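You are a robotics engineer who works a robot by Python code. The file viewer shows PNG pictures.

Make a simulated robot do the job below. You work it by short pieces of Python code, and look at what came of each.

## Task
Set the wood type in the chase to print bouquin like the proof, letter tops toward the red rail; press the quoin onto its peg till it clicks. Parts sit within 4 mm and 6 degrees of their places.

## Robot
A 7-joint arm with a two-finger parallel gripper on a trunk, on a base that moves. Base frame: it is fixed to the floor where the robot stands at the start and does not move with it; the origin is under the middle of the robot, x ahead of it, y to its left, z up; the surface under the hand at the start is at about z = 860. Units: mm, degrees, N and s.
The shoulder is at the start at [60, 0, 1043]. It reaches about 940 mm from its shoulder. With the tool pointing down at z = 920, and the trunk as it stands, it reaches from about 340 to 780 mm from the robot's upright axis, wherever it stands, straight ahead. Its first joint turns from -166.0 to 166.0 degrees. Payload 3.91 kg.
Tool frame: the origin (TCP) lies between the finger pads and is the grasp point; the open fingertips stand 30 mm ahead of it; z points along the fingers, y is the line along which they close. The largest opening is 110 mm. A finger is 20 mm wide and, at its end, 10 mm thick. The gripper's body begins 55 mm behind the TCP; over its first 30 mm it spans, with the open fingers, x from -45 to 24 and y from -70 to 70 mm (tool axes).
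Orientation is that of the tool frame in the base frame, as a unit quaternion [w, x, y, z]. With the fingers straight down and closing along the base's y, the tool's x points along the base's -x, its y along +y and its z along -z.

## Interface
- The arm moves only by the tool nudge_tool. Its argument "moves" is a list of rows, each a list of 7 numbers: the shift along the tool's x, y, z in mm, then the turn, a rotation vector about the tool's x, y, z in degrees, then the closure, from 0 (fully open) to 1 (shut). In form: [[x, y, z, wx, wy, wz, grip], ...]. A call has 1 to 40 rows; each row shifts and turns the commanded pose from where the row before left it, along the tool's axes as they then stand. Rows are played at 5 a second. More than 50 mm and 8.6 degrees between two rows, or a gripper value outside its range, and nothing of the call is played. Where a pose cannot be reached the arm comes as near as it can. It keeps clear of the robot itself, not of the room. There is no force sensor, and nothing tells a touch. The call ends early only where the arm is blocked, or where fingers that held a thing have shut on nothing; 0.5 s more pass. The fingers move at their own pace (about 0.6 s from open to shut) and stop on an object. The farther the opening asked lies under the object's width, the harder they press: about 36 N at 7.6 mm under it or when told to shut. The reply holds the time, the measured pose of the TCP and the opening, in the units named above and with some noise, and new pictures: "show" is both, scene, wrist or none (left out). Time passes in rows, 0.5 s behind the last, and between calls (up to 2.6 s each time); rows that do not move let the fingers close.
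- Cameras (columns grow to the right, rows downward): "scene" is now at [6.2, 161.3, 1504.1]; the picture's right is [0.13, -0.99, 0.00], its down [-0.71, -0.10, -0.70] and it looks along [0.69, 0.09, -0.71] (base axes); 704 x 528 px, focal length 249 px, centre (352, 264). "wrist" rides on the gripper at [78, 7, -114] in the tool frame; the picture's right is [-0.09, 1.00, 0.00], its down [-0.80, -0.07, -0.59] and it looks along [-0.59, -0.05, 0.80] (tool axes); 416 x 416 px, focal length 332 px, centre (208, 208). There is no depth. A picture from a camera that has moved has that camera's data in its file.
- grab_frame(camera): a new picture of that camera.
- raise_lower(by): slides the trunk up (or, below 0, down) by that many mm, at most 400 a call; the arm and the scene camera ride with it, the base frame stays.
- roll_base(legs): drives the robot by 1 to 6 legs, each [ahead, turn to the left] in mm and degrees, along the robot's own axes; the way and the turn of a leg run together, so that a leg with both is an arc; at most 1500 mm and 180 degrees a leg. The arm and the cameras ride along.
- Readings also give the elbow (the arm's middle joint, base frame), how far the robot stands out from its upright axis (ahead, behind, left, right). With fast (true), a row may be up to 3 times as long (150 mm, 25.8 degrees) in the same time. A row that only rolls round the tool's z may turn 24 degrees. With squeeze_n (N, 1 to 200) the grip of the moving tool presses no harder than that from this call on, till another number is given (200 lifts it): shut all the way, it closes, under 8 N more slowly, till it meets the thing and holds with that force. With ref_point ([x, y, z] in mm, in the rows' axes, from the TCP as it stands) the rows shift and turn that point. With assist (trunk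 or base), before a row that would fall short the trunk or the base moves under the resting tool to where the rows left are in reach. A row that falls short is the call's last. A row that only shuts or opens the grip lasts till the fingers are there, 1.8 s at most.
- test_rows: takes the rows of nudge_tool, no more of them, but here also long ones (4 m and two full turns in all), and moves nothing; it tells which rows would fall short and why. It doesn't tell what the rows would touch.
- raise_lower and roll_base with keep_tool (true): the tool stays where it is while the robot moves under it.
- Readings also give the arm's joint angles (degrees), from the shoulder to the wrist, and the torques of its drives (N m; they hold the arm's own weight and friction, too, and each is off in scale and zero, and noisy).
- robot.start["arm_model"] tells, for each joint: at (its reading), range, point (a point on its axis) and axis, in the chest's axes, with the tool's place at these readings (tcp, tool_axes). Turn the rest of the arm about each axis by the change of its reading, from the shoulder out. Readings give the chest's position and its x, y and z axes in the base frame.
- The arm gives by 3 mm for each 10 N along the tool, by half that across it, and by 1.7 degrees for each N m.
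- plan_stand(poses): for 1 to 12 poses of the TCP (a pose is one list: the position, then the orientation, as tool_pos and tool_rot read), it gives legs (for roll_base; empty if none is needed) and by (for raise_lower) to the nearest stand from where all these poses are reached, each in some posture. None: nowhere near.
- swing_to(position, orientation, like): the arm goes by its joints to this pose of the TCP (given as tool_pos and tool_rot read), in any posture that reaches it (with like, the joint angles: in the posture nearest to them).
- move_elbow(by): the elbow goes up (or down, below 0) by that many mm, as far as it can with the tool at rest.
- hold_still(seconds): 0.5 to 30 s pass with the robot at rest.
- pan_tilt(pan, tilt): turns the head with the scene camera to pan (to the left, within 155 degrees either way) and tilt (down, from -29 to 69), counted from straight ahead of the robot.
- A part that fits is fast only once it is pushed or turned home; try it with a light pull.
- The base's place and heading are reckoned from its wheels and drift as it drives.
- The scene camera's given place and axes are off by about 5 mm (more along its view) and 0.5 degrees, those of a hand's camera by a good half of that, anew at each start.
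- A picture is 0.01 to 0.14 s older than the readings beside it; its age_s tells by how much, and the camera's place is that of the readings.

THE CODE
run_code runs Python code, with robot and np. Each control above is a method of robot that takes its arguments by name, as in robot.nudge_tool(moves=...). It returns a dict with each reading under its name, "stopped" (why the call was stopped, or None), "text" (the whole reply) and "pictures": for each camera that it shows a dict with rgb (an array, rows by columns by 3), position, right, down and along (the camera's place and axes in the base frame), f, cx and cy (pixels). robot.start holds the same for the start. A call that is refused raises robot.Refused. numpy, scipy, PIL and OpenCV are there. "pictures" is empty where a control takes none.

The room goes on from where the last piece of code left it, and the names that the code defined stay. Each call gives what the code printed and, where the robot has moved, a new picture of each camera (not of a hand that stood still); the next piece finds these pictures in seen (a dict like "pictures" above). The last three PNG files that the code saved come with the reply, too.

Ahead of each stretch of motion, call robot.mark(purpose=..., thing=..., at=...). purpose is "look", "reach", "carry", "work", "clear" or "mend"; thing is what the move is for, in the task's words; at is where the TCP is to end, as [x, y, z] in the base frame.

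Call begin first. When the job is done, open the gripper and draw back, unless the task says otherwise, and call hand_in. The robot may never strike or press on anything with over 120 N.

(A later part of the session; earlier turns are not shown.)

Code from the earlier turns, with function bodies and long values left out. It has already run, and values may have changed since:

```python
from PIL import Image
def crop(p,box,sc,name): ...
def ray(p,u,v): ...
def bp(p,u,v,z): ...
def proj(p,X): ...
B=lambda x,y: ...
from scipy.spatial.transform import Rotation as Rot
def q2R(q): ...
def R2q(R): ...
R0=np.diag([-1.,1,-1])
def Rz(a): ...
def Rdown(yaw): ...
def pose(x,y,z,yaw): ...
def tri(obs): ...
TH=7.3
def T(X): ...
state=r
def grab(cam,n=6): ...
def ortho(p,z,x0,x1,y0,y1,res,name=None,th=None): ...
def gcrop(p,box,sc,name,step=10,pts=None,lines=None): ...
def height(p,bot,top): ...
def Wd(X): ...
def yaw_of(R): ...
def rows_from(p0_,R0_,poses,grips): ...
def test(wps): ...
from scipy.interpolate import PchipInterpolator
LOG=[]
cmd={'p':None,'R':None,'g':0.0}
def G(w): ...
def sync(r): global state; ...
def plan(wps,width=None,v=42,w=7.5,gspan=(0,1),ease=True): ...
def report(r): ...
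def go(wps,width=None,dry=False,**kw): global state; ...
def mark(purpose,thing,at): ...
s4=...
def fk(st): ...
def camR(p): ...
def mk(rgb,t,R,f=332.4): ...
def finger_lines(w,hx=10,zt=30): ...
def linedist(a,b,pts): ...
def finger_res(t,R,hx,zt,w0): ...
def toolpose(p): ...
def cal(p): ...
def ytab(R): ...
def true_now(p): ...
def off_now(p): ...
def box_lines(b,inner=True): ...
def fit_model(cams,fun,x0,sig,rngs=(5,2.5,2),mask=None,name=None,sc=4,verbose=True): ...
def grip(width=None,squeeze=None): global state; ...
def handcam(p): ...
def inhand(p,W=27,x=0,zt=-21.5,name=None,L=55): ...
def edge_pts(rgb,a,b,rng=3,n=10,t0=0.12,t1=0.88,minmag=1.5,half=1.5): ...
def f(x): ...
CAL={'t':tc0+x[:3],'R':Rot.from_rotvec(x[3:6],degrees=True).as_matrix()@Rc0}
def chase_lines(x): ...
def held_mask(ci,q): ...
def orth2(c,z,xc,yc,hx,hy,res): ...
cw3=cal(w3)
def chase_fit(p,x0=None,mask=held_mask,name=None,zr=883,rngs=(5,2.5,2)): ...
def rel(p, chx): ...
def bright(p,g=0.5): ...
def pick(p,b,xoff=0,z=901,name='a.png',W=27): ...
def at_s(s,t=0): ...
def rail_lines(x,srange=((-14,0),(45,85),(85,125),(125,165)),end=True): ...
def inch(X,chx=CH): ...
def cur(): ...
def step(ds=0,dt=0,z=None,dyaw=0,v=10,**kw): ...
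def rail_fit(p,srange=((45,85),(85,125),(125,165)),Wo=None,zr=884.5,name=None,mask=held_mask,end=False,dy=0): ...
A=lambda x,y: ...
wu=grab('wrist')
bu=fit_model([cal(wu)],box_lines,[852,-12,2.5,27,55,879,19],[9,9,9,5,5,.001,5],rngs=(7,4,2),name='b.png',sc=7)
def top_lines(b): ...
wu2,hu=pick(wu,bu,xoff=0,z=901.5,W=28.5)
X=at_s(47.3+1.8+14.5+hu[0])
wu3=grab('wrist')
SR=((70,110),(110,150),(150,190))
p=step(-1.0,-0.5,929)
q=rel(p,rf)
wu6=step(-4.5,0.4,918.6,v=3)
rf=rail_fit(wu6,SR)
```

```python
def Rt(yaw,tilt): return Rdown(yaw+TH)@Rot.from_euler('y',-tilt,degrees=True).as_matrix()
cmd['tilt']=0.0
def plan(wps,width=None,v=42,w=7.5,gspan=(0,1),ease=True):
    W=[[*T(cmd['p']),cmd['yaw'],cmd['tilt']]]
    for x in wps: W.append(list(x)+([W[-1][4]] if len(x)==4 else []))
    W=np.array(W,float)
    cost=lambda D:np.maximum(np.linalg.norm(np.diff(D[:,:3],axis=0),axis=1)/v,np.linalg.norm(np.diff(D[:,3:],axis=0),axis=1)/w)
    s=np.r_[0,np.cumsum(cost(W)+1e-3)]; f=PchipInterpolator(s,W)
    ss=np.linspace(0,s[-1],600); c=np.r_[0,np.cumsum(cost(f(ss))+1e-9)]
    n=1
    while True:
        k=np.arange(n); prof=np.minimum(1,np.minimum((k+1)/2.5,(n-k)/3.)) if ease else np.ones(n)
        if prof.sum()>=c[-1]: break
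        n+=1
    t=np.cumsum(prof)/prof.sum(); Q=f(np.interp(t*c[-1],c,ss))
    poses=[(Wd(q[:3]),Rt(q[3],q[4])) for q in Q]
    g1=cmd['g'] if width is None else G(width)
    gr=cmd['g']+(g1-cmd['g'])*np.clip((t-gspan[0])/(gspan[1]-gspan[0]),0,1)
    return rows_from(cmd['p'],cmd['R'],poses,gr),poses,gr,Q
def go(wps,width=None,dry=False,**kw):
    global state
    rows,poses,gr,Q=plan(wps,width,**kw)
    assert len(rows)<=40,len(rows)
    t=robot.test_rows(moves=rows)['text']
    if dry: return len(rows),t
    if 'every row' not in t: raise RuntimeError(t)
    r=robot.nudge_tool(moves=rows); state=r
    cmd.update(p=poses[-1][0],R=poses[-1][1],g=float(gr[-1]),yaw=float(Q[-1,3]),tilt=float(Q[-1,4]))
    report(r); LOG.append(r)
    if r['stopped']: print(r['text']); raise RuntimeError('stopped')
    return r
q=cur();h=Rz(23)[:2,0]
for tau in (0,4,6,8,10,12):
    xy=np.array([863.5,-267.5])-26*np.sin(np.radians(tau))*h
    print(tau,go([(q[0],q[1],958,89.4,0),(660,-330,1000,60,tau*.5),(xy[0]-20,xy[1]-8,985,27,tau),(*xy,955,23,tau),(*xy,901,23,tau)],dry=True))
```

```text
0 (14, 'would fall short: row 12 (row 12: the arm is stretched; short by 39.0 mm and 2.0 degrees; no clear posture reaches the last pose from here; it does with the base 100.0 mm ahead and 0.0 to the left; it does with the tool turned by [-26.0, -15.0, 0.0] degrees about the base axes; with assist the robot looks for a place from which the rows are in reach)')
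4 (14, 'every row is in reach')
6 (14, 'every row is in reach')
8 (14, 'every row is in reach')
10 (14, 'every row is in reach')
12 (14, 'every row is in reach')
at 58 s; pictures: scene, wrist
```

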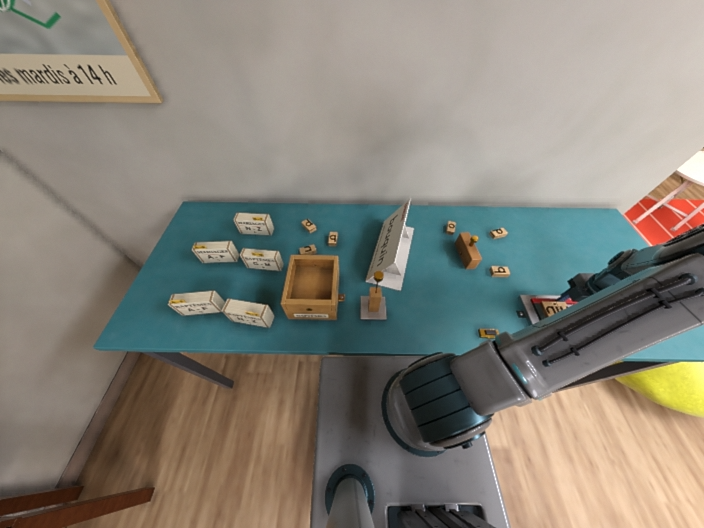

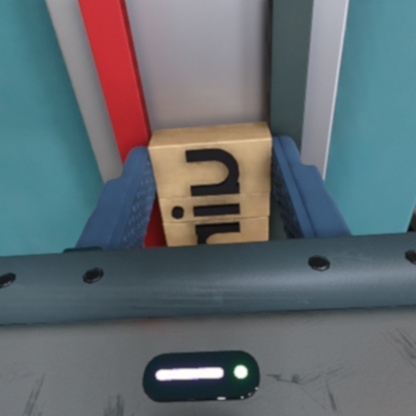

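```python
tau=10;xy=np.array([862,-266.5])-26*np.sin(np.radians(tau))*h
mark('clear','wood type u',(q[0],q[1],960))
grip(width=66)
mark('reach','wood type q',(*xy,901))
go([(q[0],q[1],958,89.4,0),(660,-330,995,60,tau*.5),(xy[0]-25,xy[1]-10,985,28,tau),(*xy,955,23,tau)],width=76,gspan=(0.15,0.8))
wq=grab('wrist'); print(true_now(wq),off_now(wq))
crop(wq,(80,0,340,260),4,'a.png')
s7=grab('scene'); gcrop(s7,(510,280,650,345),8,'c.png')
```

```text
t 58.3 stopped None tcp [ 525.52 -350.52  919.8 ] yaw -270.65 lean [-0.02, -0.32] w 65.9 J [71.6, 50.1, 13.7, 89.6, -15.9, 41.9, -139.3] tq [-0.22, -22.82, 1.52, -6.11, 0.02, -0.05, 0.01] chest [172.0, 174.0, 1144.0]
t 61.4 stopped None tcp [ 857.71 -270.28  954.9 ] yaw 23.06 lean [9.02, 3.9] w 76.2 J [39.8, 72.6, 5.6, 34.4, 3.5, 68.2, -61.6] tq [0.14, -28.77, 0.65, -7.76, 0.21, -0.22, -0.07] chest [171.8, 174.0, 1144.0]
[ 859.31 -269.3   955.4    23.16] [-1.46  1.03 -0.4  -0.16]
at 61 s; pictures: scene, wrist, a.png, c.png
```

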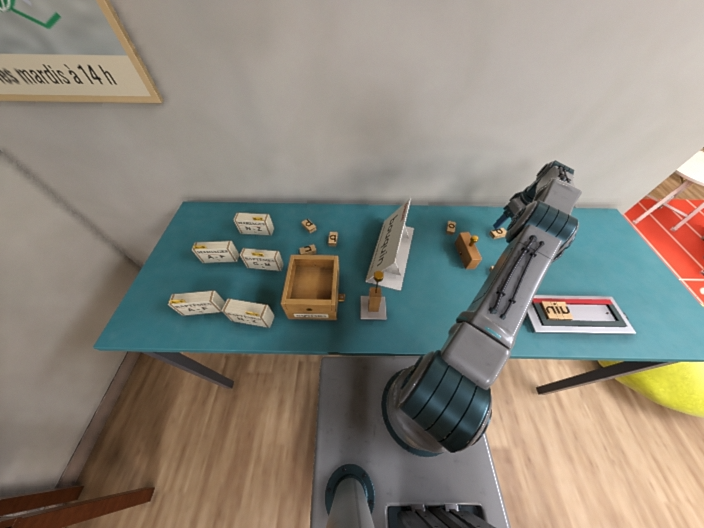

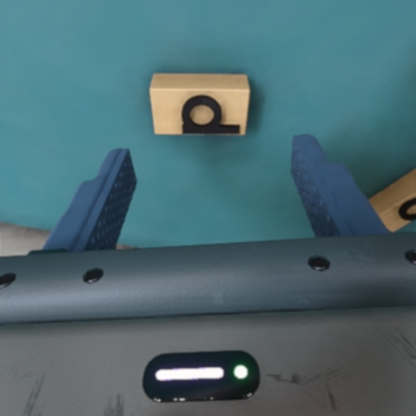

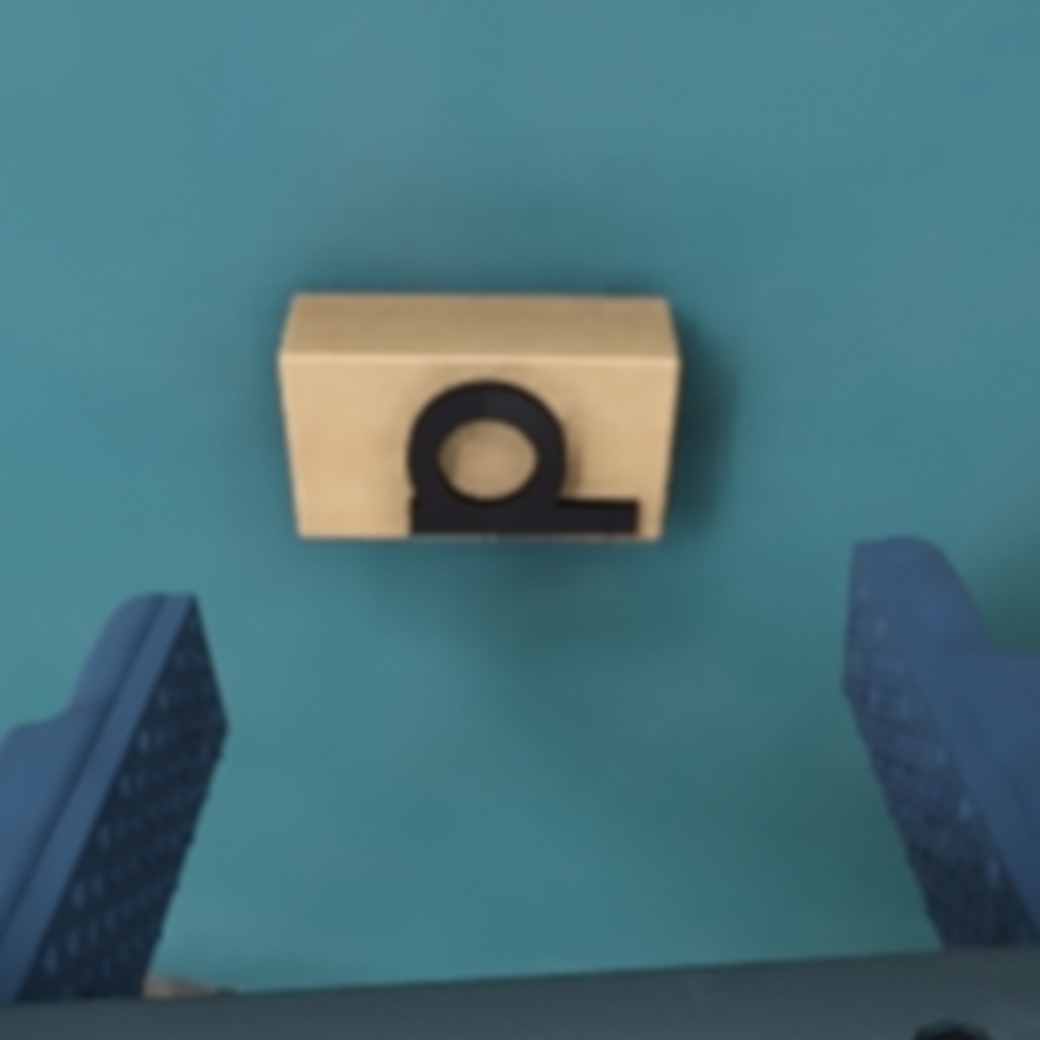

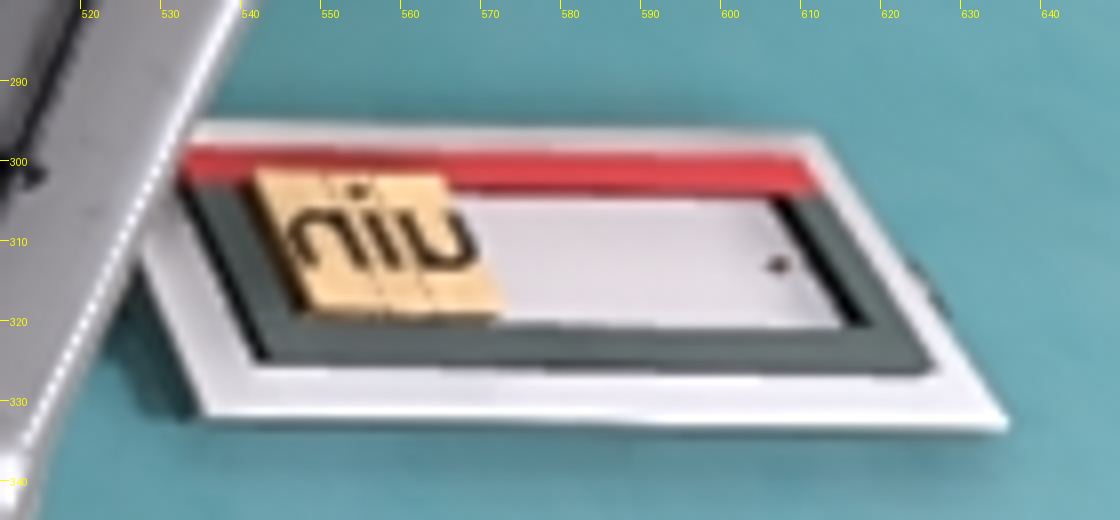

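```python
def handcam(p,tilt=None):
    tilt=cmd['tilt'] if tilt is None else tilt
    R=R0@Rot.from_euler('y',-tilt,degrees=True).as_matrix()
    return mk(p['rgb'],R@CAL['t'],R@CAL['R'])
def init_box(p,corners,z=879):
    c=cal(p);X=np.array([bp(c,*uv,z) for uv in corners]);d=X[1]-X[0]+X[2]-X[3]
    return [*X.mean(0)[:2],np.degrees(np.arctan2(-d[0],d[1])),np.linalg.norm(X[2]-X[1]),np.linalg.norm(d)/2,z,19]
b0=init_box(wq,[(80+x/4,y/4) for x,y in [(279,353),(681,358),(661,541),(301,538)]])
bq=fit_model([cal(wq)],box_lines,b0,[9,9,9,5,5,.001,5],rngs=(3,2))
wq2,hq=pick(wq,bq,xoff=4.0,z=901.3,W=bq[3])
```

```text
fit [ 868.1  -272.3    17.34   29.6    55.35  879.     18.24] med res 0.05 n 49
t 62.6 stopped None tcp [ 862.96 -274.17  902.8 ] yaw 17.62 lean [9.35, 3.02] w 70.3 J [39.2, 79.6, 4.7, 28.4, 3.9, 66.4, -56.6] tq [-0.71, -28.7, 0.15, -8.35, 0.14, -0.09, 0.0] chest [171.8, 174.1, 1144.0]
t 63.7 stopped None tcp [ 863.24 -274.31  902.5 ] yaw 17.62 lean [9.35, 3.02] w 55.1 J [39.2, 79.8, 4.7, 28.0, 3.9, 66.7, -56.7] tq [-0.07, -28.31, 0.35, -8.24, 0.15, -0.1, -0.05] chest [172.0, 174.1, 1144.0]
[ 865.02 -274.1   900.83   17.67] [-1.91  1.43  0.07 -0.34]
fit [  2.6   -0.09   0.1   29.74  54.5  -22.79  17.99] med res 0.10 n 60
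at 64 s; pictures: scene, wrist, a.png
```

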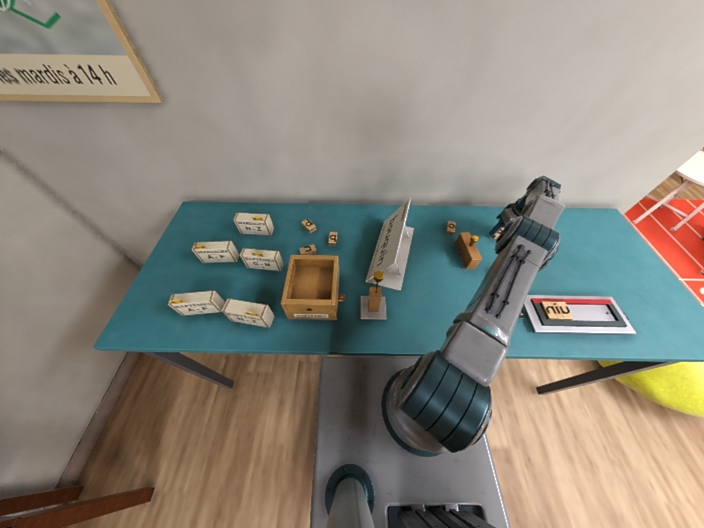

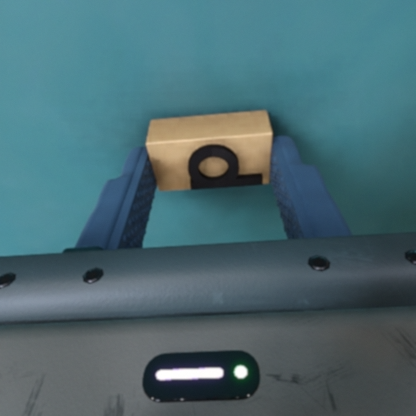

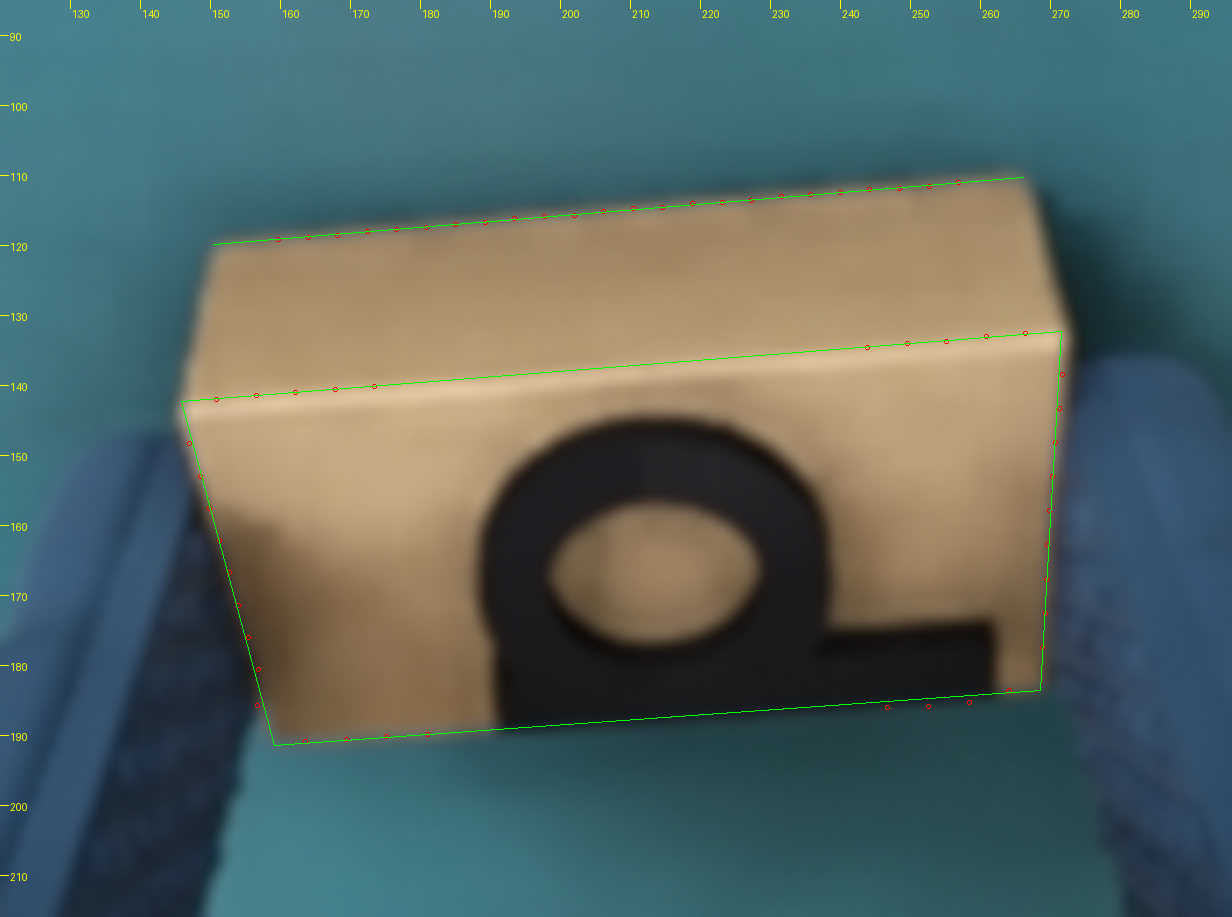

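```python
q=cur(); mark('carry','wood type q',(526.5,-378.5,919))
go([(q[0]-1,q[1],945,q[3]+1),(700,-335,990,52),(545,-378,975,86),(526.5,-380.7,948,89.4)])
wq3=grab('wrist'); print(true_now(wq3),off_now(wq3))
def held_mask2(ci,q):
    u,v=q; vv=v+(u-208)*0.07
    return vv<108
SR=((100,130),(130,160),(160,200))
rf=rail_fit(wq3,SR,mask=held_mask2); print(rel(wq3,rf))
inhand(wq3,W=29.6,x=2.6,zt=-22.8,L=54.5)
gcrop(wq3,(110,100,310,260),7,'b.png')
```

```text
t 66.8 stopped None tcp [ 526.29 -383.08  947.1 ] yaw -270.46 lean [0.1, 9.79] w 54.9 J [75.3, 55.8, 17.6, 73.2, -11.4, 61.7, -146.6] tq [0.23, -25.4, 2.0, -6.61, 0.06, 0.01, 0.01] chest [171.9, 174.2, 1144.0]
[ 527.2  -381.89  947.03   89.64] [-0.7   1.19  0.97 -0.24]
fit [ 528.17 -289.3   -90.63   89.29  884.5 ] med res 0.09 n 49
[  92.59    0.06  947.03 -179.73]
fit [  3.15   0.1    0.06  28.41  54.5  -22.75  20.24] med res 0.09 n 56
at 67 s; pictures: scene, wrist, b.png
```

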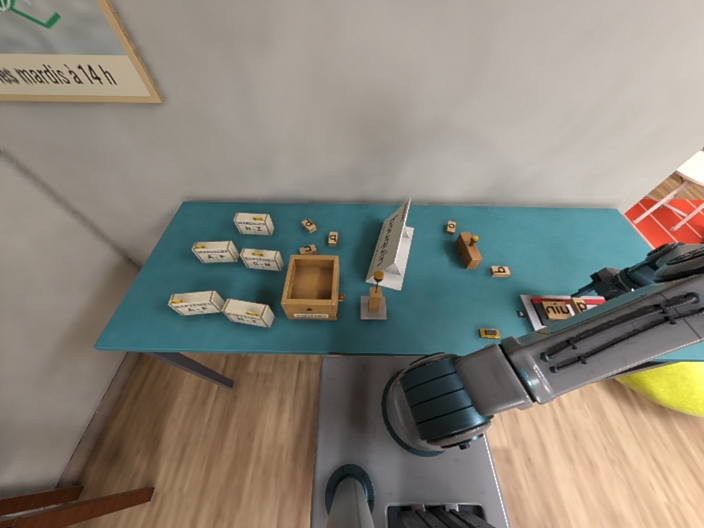

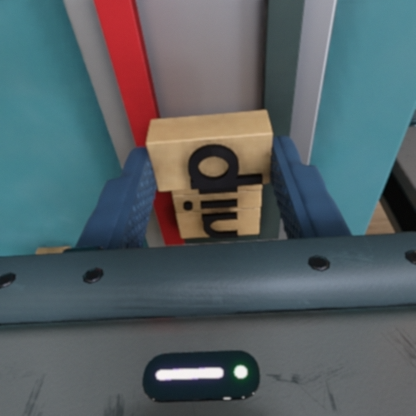

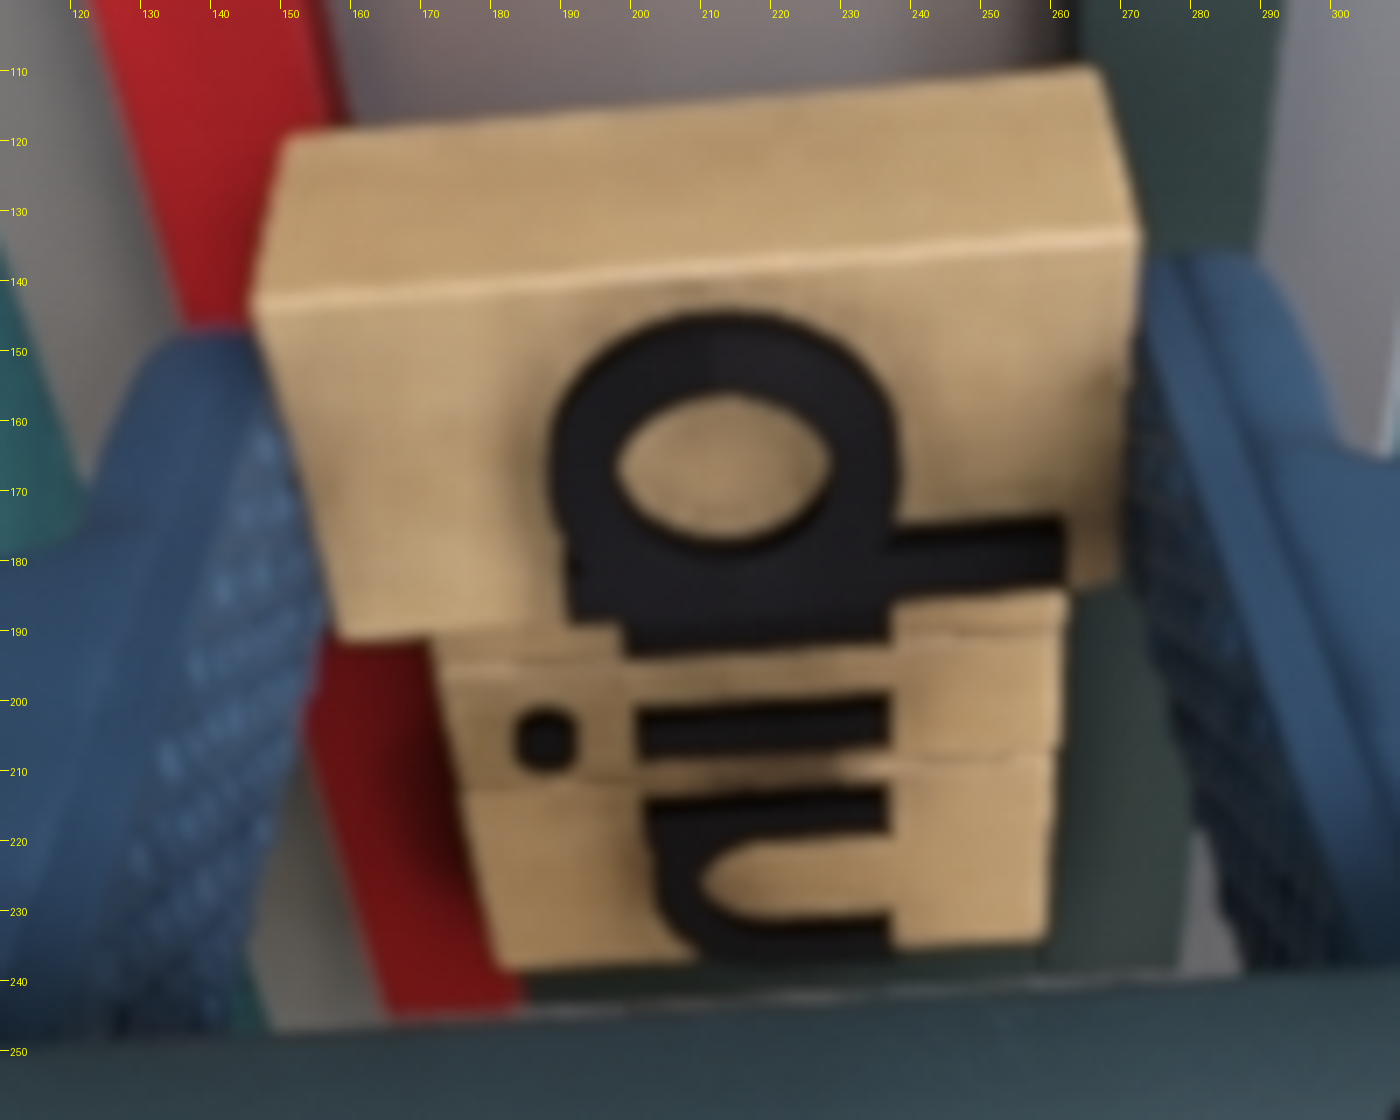

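```python
A=lambda x,y:(110+x/7,100+y/7);hc=handcam(wq3)
sm=[bp(hc,*A(*uv),-51.2) for uv in [(470,667),(1030,633),(502,970),(1046,940)]];print(sm)
gap=(sm[0][0]+sm[1][0])/2-28.7-17.5;print(gap)
assert 1.0<gap<5.5
p=step(0,0.1,919.8,dyaw=-0.15,v=12)
rf=rail_fit(p,SR,mask=held_mask2); print(rel(p,rf))
inhand(p,W=29.6,x=2.6,zt=-22.8,L=54.5)
gcrop(p,(110,100,310,260),7,'b.png')
```

```text
[array([ 48.41, -24.69, -51.2 ]), array([ 48.93,  25.25, -51.2 ]), array([ 92.01, -28.17, -51.2 ]), array([ 92.49,  27.73, -51.2 ])]
2.4665742272311384
t 68.1 stopped None tcp [ 526.53 -382.81  920.7 ] yaw -270.46 lean [0.1, 9.79] w 54.9 J [75.0, 58.4, 17.2, 72.8, -11.9, 59.4, -146.4] tq [-0.44, -24.85, 1.95, -6.69, 0.13, 0.11, -0.04] chest [172.0, 173.9, 1144.0]
[ 527.03 -382.73  920.56   89.57] [-0.43  2.03 -0.76 -0.32]
fit [ 527.76 -289.3   -90.61   90.07  884.5 ] med res 0.09 n 51
[  93.43    0.26  920.56 -179.83]
fit [  3.48   0.09  -0.02  31.41  54.5  -22.77  17.99] med res 0.17 n 61
at 68 s; pictures: scene, wrist, b.png
```

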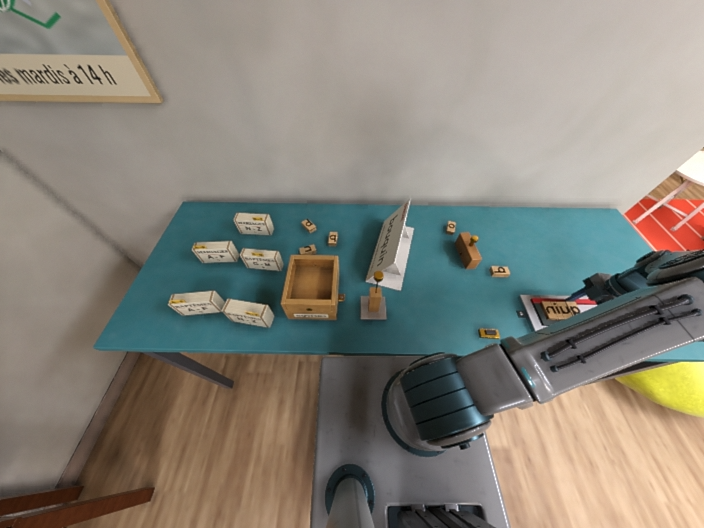

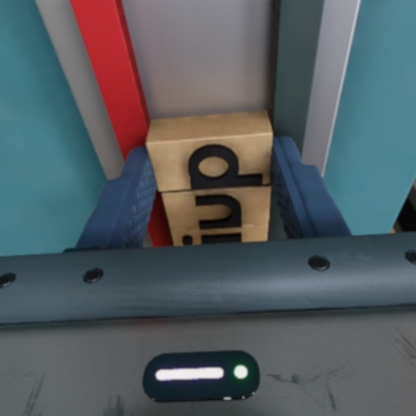

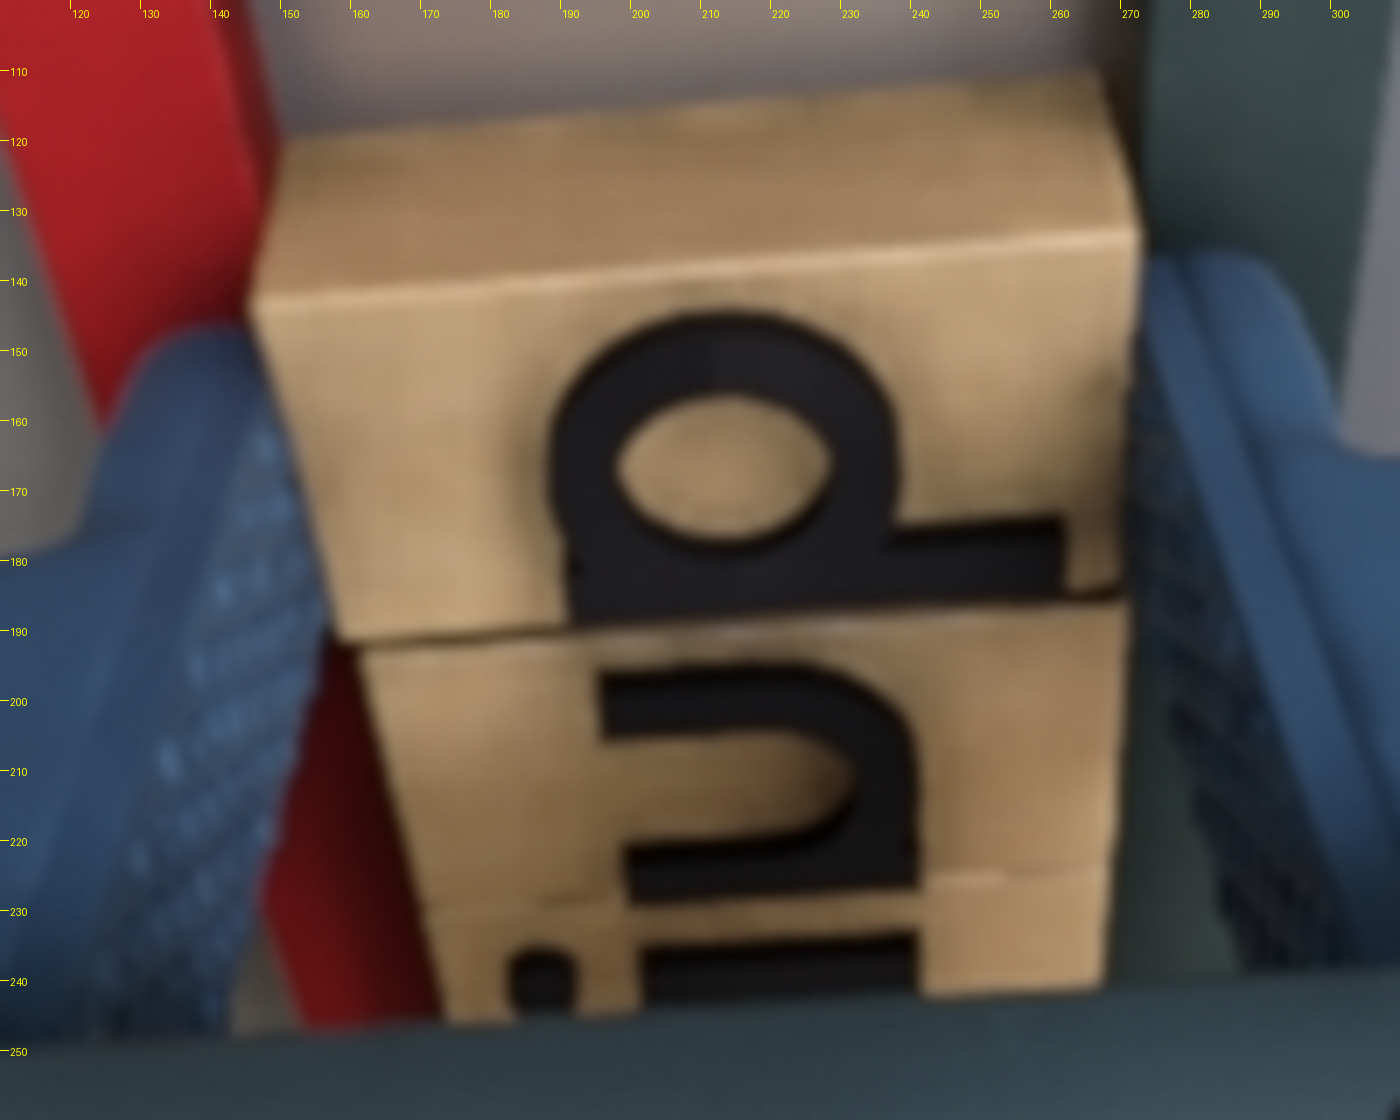

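```python
wq6=step(-3.6,-0.2,918.3,v=3)
rf=rail_fit(wq6,SR,mask=held_mask2); print(rel(wq6,rf)); print(cur())
gcrop(wq6,(110,100,310,260),7,'b.png')
Image.fromarray(ortho(s7,879,640,940,330,700,0.3)).save('a.png')
print(bp(cw3,385,153,879))
```

```text
t 69.0 stopped None tcp [ 527.34 -380.39  919.5 ] yaw -270.46 lean [0.1, 9.79] w 54.9 J [75.0, 58.1, 17.2, 73.7, -11.9, 58.9, -146.2] tq [-0.24, -24.48, 2.28, -6.25, 0.2, 0.13, -0.04] chest [171.9, 174.0, 1144.0]
[ 527.92 -379.15  919.63   89.58] [-1.48  2.05 -1.33 -0.33]
fit [ 528.41 -289.3   -90.54   89.54  884.5 ] med res 0.10 n 52
[  89.85    0.36  919.63 -179.88]
[ 526.44 -377.1   918.3    89.25]
[766.64 471.12 879.  ]
at 69 s; pictures: scene, wrist, b.png, a.png
```

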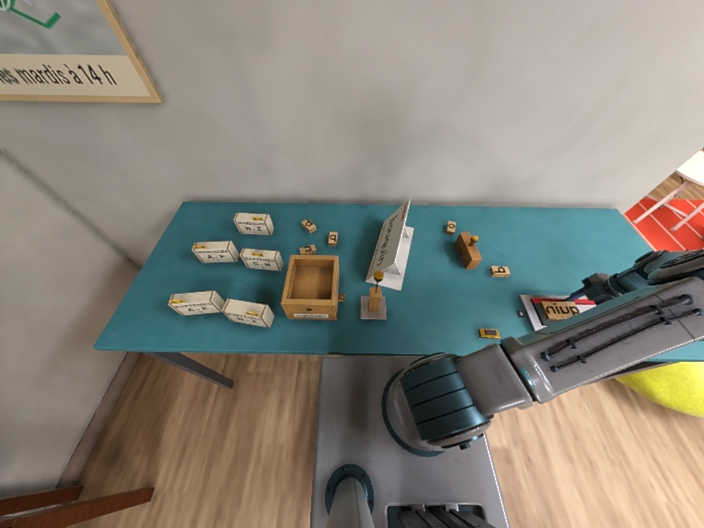

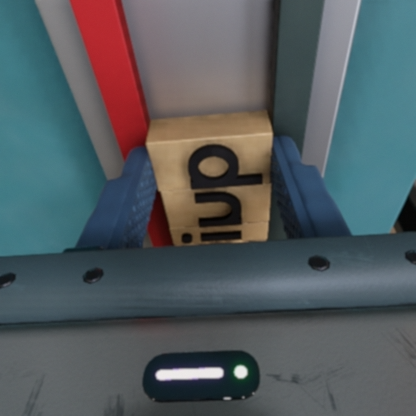

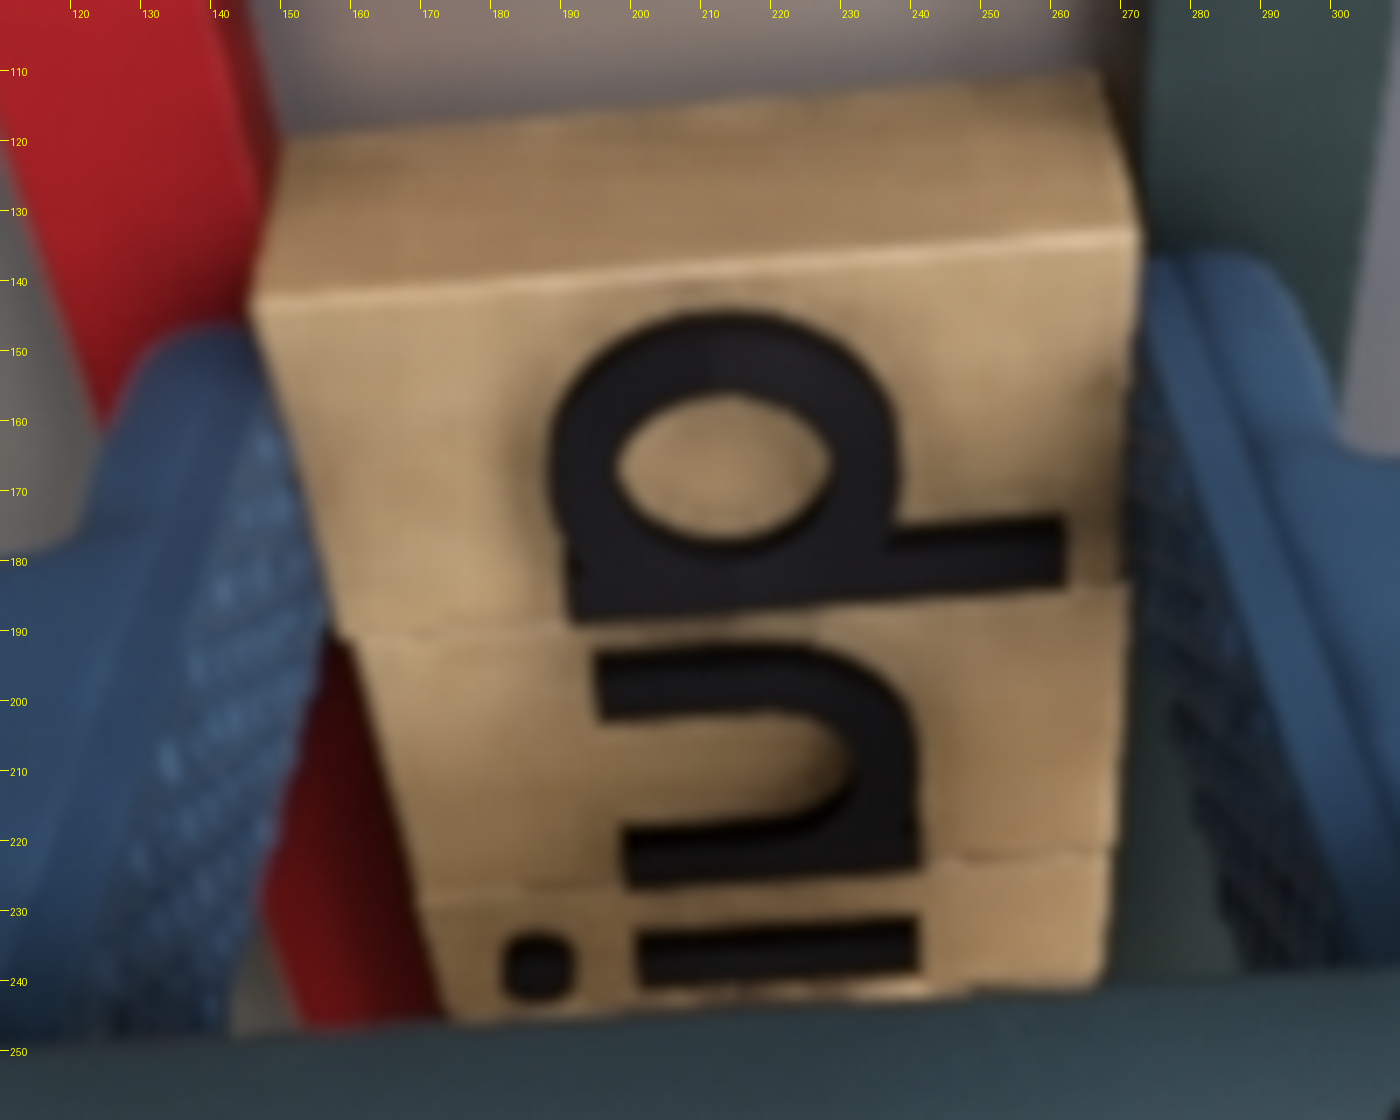

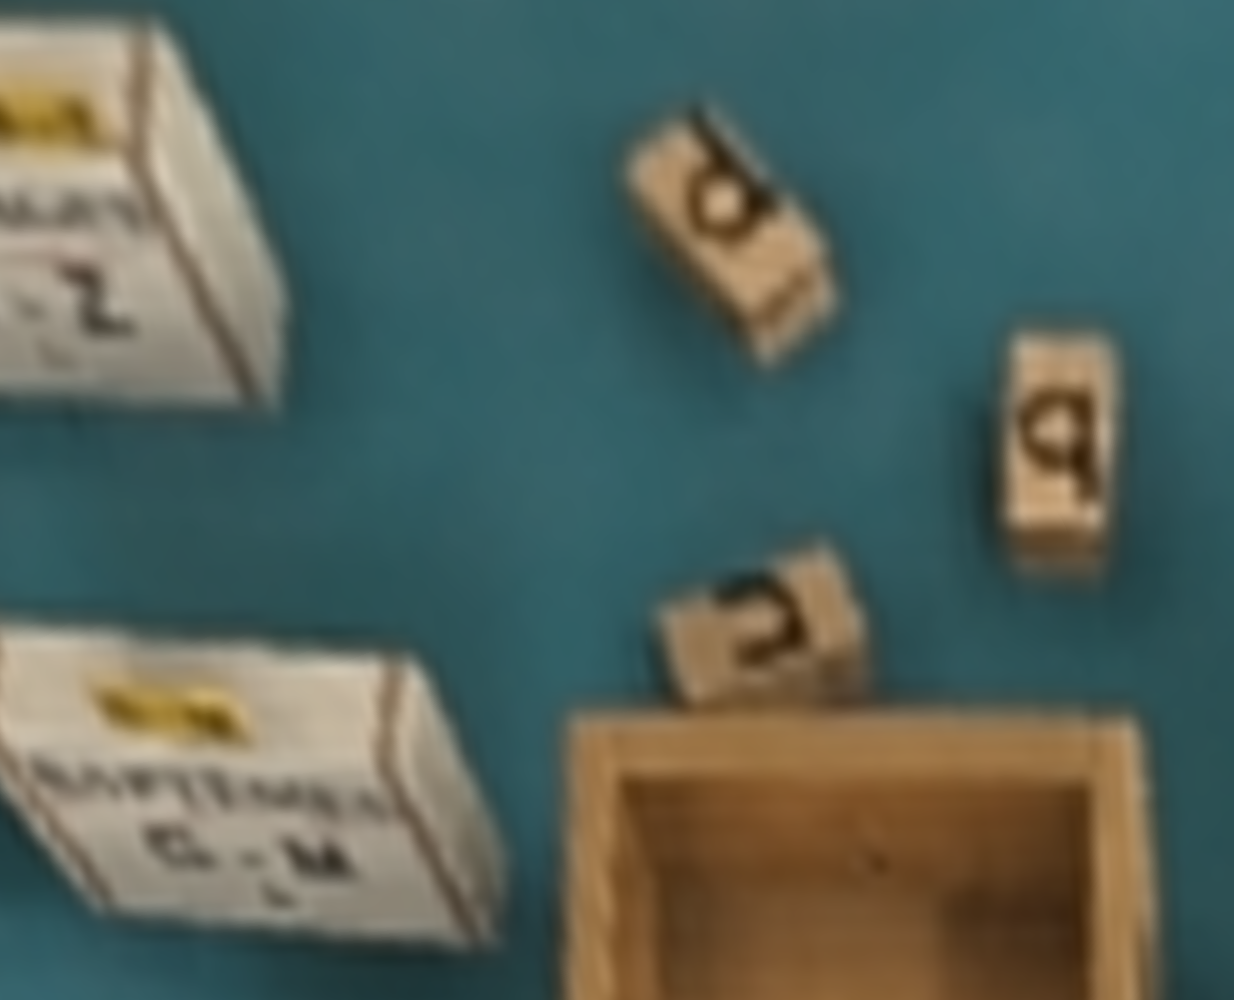

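```python
q=cur(); mark('clear','wood type q',(q[0],q[1],960))
grip(width=66)
mark('reach','wood type u',(767,466,901))
go([(q[0],q[1],960,q[3],10),(620,-170,1060,70,6),(710,150,1105,45,0),(755,400,1070,26,0),(766,466,975,22,0)],width=76,gspan=(0.15,0.8))
wh=grab('wrist'); print(true_now(wh),off_now(wh))
crop(wh,(0,0,416,260),3.5,'a.png')
s8=grab('scene'); gcrop(s8,(510,280,650,345),8,'c.png')
```

```text
t 69.7 stopped None tcp [ 526.71 -380.61  920.9 ] yaw -270.46 lean [0.1, 9.79] w 66.0 J [75.0, 58.0, 17.2, 73.9, -11.9, 58.8, -146.1] tq [-0.46, -24.91, 2.26, -6.04, 0.12, 0.13, -0.04] chest [171.9, 174.0, 1144.0]
t 75.5 stopped None tcp [764.35 464.75 975.7 ] yaw 22.25 lean [-0.05, -0.47] w 75.1 J [-21.7, 48.3, 14.1, 82.0, -13.7, 51.6, 18.5] tq [0.3, -23.75, 1.53, -6.54, 0.03, -0.13, -0.07] chest [171.9, 174.4, 1144.0]
[765.41 465.2  973.57  22.21] [ 0.59  0.8   1.43 -0.21]
at 75 s; pictures: scene, wrist, a.png, c.png
```

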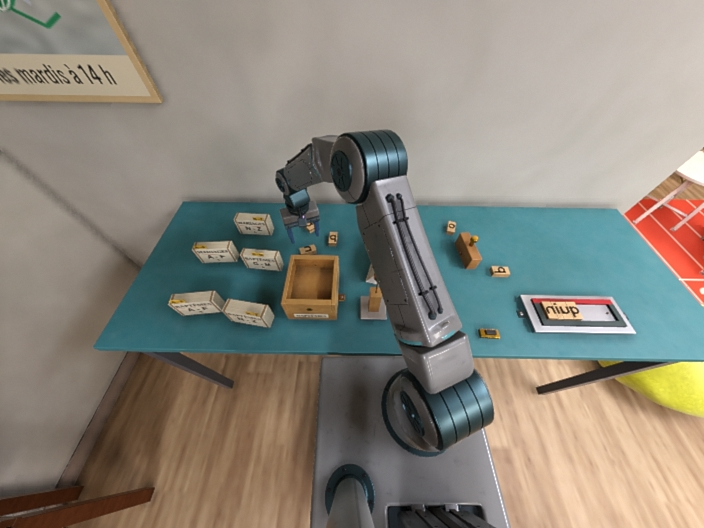

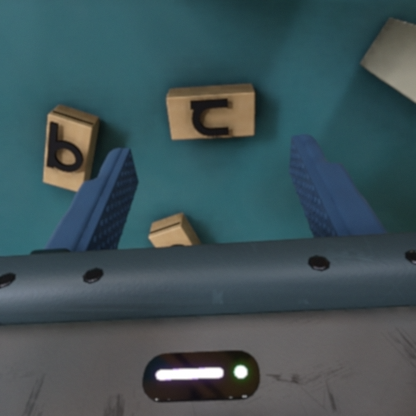

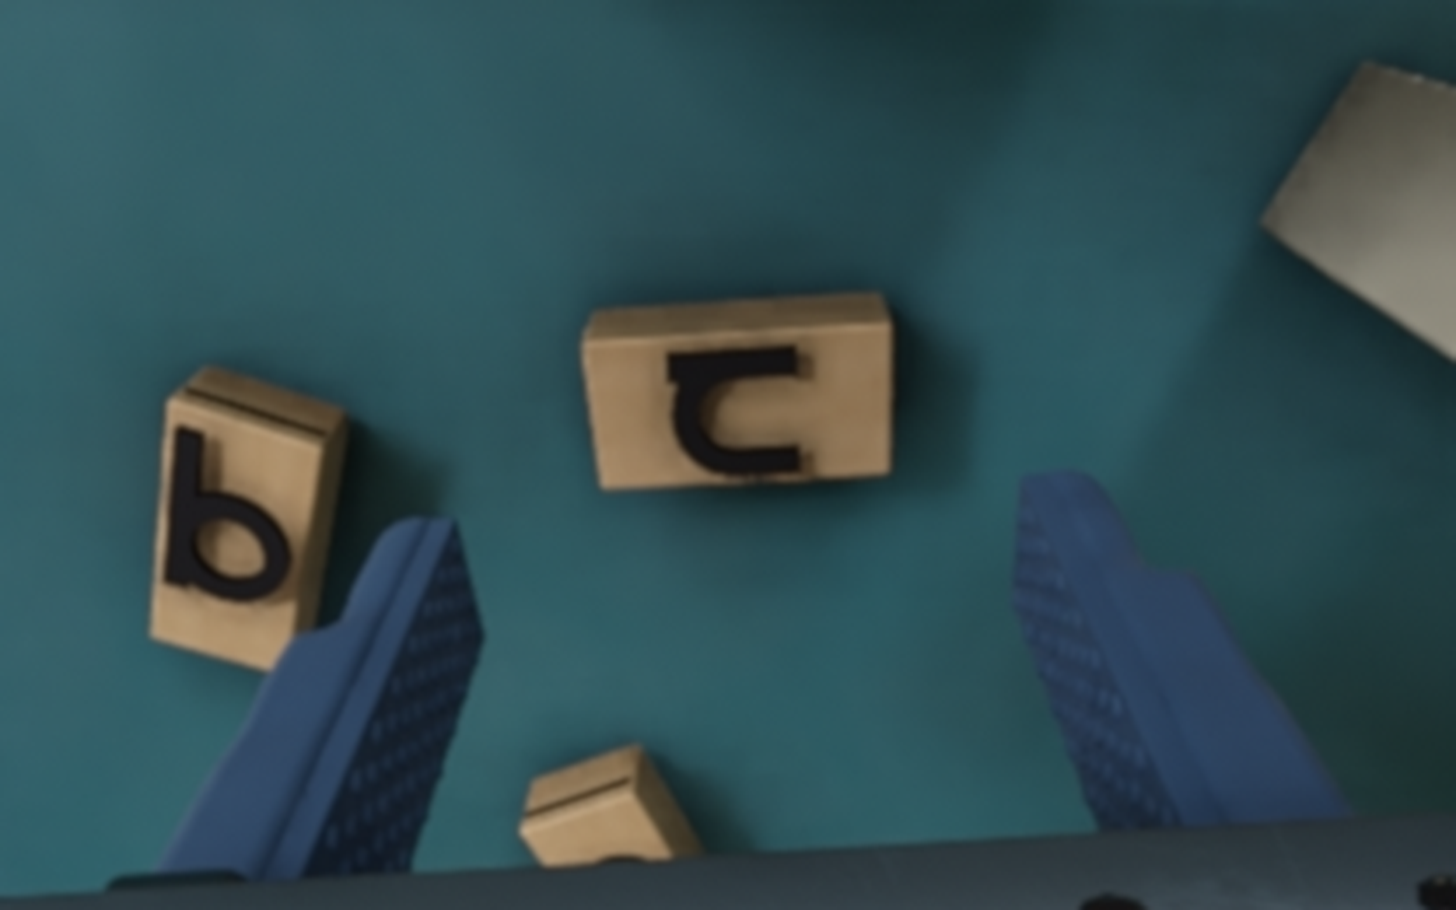

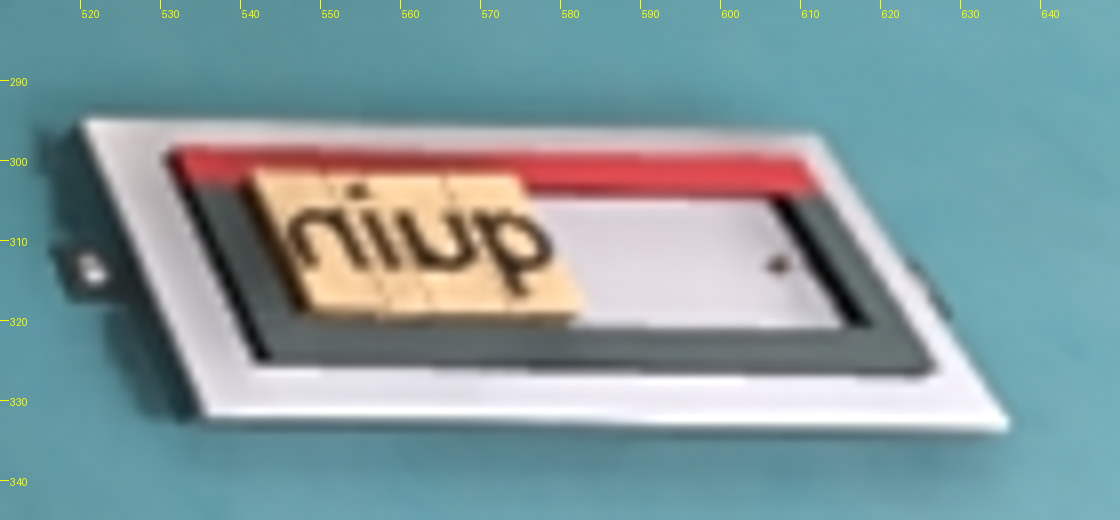

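```python
print('box back edge',bp(cw3,332,127,968),bp(cw3,398,124,968))
b0=init_box(wh,[(x/3.5,y/3.5) for x,y in [(583,339),(892,321),(891,473),(602,490)]])
bh=fit_model([cal(wh)],box_lines,b0,[9,9,9,5,5,.001,5],rngs=(3,2))
c=cal(wh);e=[bp(c,x/3.5,y/3.5,879) for x,y in [(520,828),(633,787)]];print('b foot edge',e,np.linalg.norm(e[0]-e[1]))
wh2,hh=pick(wh,bh,xoff=0,z=901.3,W=bh[3])
```

```text
box back edge [674.63 345.65 968.  ] [676.37 429.24 968.  ]
fit [768.71 465.78  20.98  28.4   55.01 879.    17.86] med res 0.08 n 45
b foot edge [array([882.53, 447.  , 879.  ]), array([862.12, 469.49, 879.  ])] 30.36692508294918
t 77.1 stopped None tcp [768.36 465.34 902.5 ] yaw 20.83 lean [-0.19, -0.37] w 69.0 J [-22.8, 55.6, 12.2, 80.8, -14.4, 45.5, 20.0] tq [-0.4, -23.65, 1.14, -6.42, 0.0, -0.12, -0.03] chest [172.0, 174.4, 1144.0]
t 78.2 stopped None tcp [768.69 464.79 902.6 ] yaw 21.05 lean [-0.11, -0.01] w 55.2 J [-22.5, 55.5, 12.4, 81.0, -14.3, 45.1, 19.7] tq [-0.71, -24.14, 1.06, -6.64, -0.06, 0.05, 0.02] chest [172.0, 174.4, 1144.0]
[770.13 465.05 901.74  21.03] [-0.95  1.37  0.99 -0.05]
fit [ -0.66  -0.08   0.05  28.67  54.5  -23.08  18.04] med res 0.10 n 60
at 78 s; pictures: scene, wrist, a.png
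```

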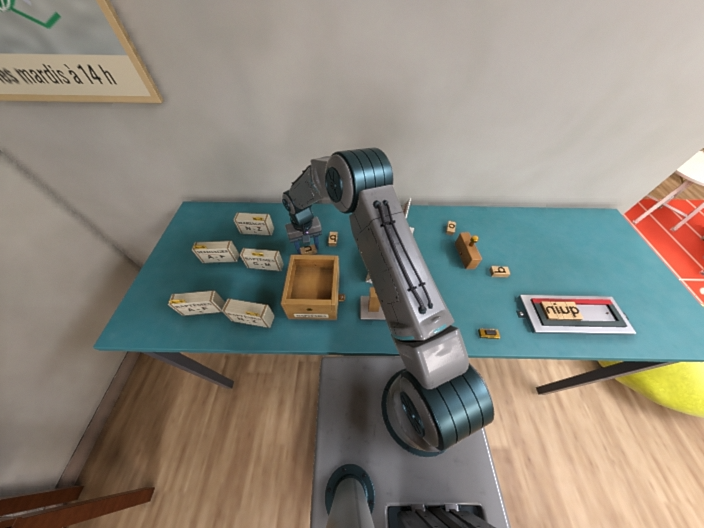

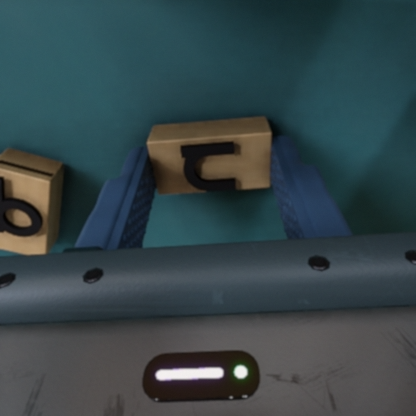

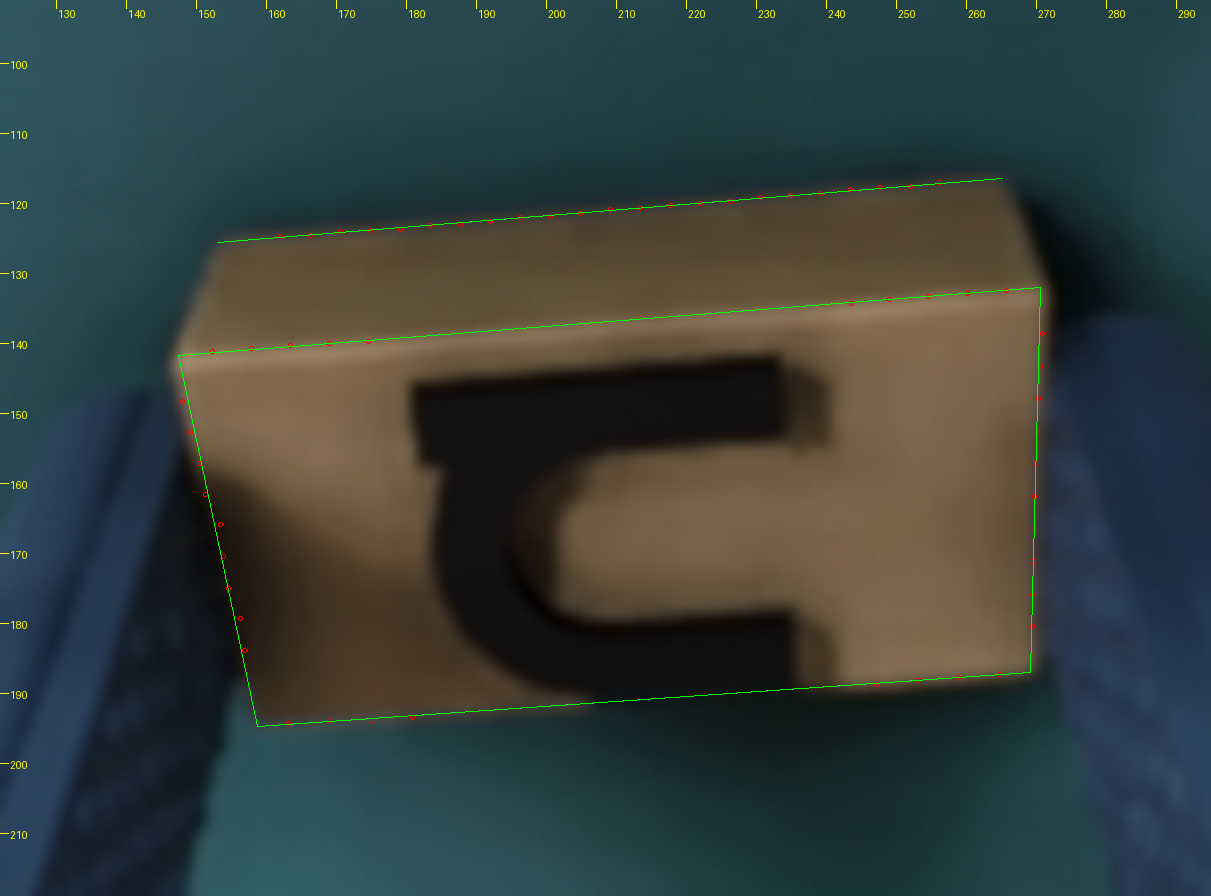

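```python
q=cur(); mark('carry','wood type u',(525.7,-405,919))
go([(q[0],q[1],975,q[3]),(750,380,1080,8),(690,130,1115,-25),(590,-230,1060,-72),(530,-390,995,-89),(525.7,-407.5,950,-90.55)])
wh3=grab('wrist'); print(true_now(wh3),off_now(wh3))
SR=((30,60),(60,90),(90,110),(150,190))
def held_mask3(ci,q):
    u,v=q; vv=v+(u-208)*0.07
    return vv<115
rf=rail_fit(wh3,SR,mask=held_mask3); print(rel(wh3,rf))
gcrop(wh3,(90,0,330,260),5,'b.png')
```

```text
t 84.4 stopped None tcp [ 525.47 -409.18  951.7 ] yaw -90.41 lean [0.0, 0.0] w 55.0 J [54.4, 54.4, -18.5, 74.9, 18.7, 53.6, 14.6] tq [-0.44, -25.17, -2.7, -6.58, -0.01, -0.06, -0.06] chest [171.9, 174.0, 1143.7]
[ 527.88 -409.14  951.51  -90.39] [-2.18  1.64 -1.51 -0.16]
fit [ 529.03 -289.3   -90.53   89.55  884.5 ] med res 0.01 n 53
[119.85  -0.04 951.51   0.14]
at 84 s; pictures: scene, wrist, b.png
```

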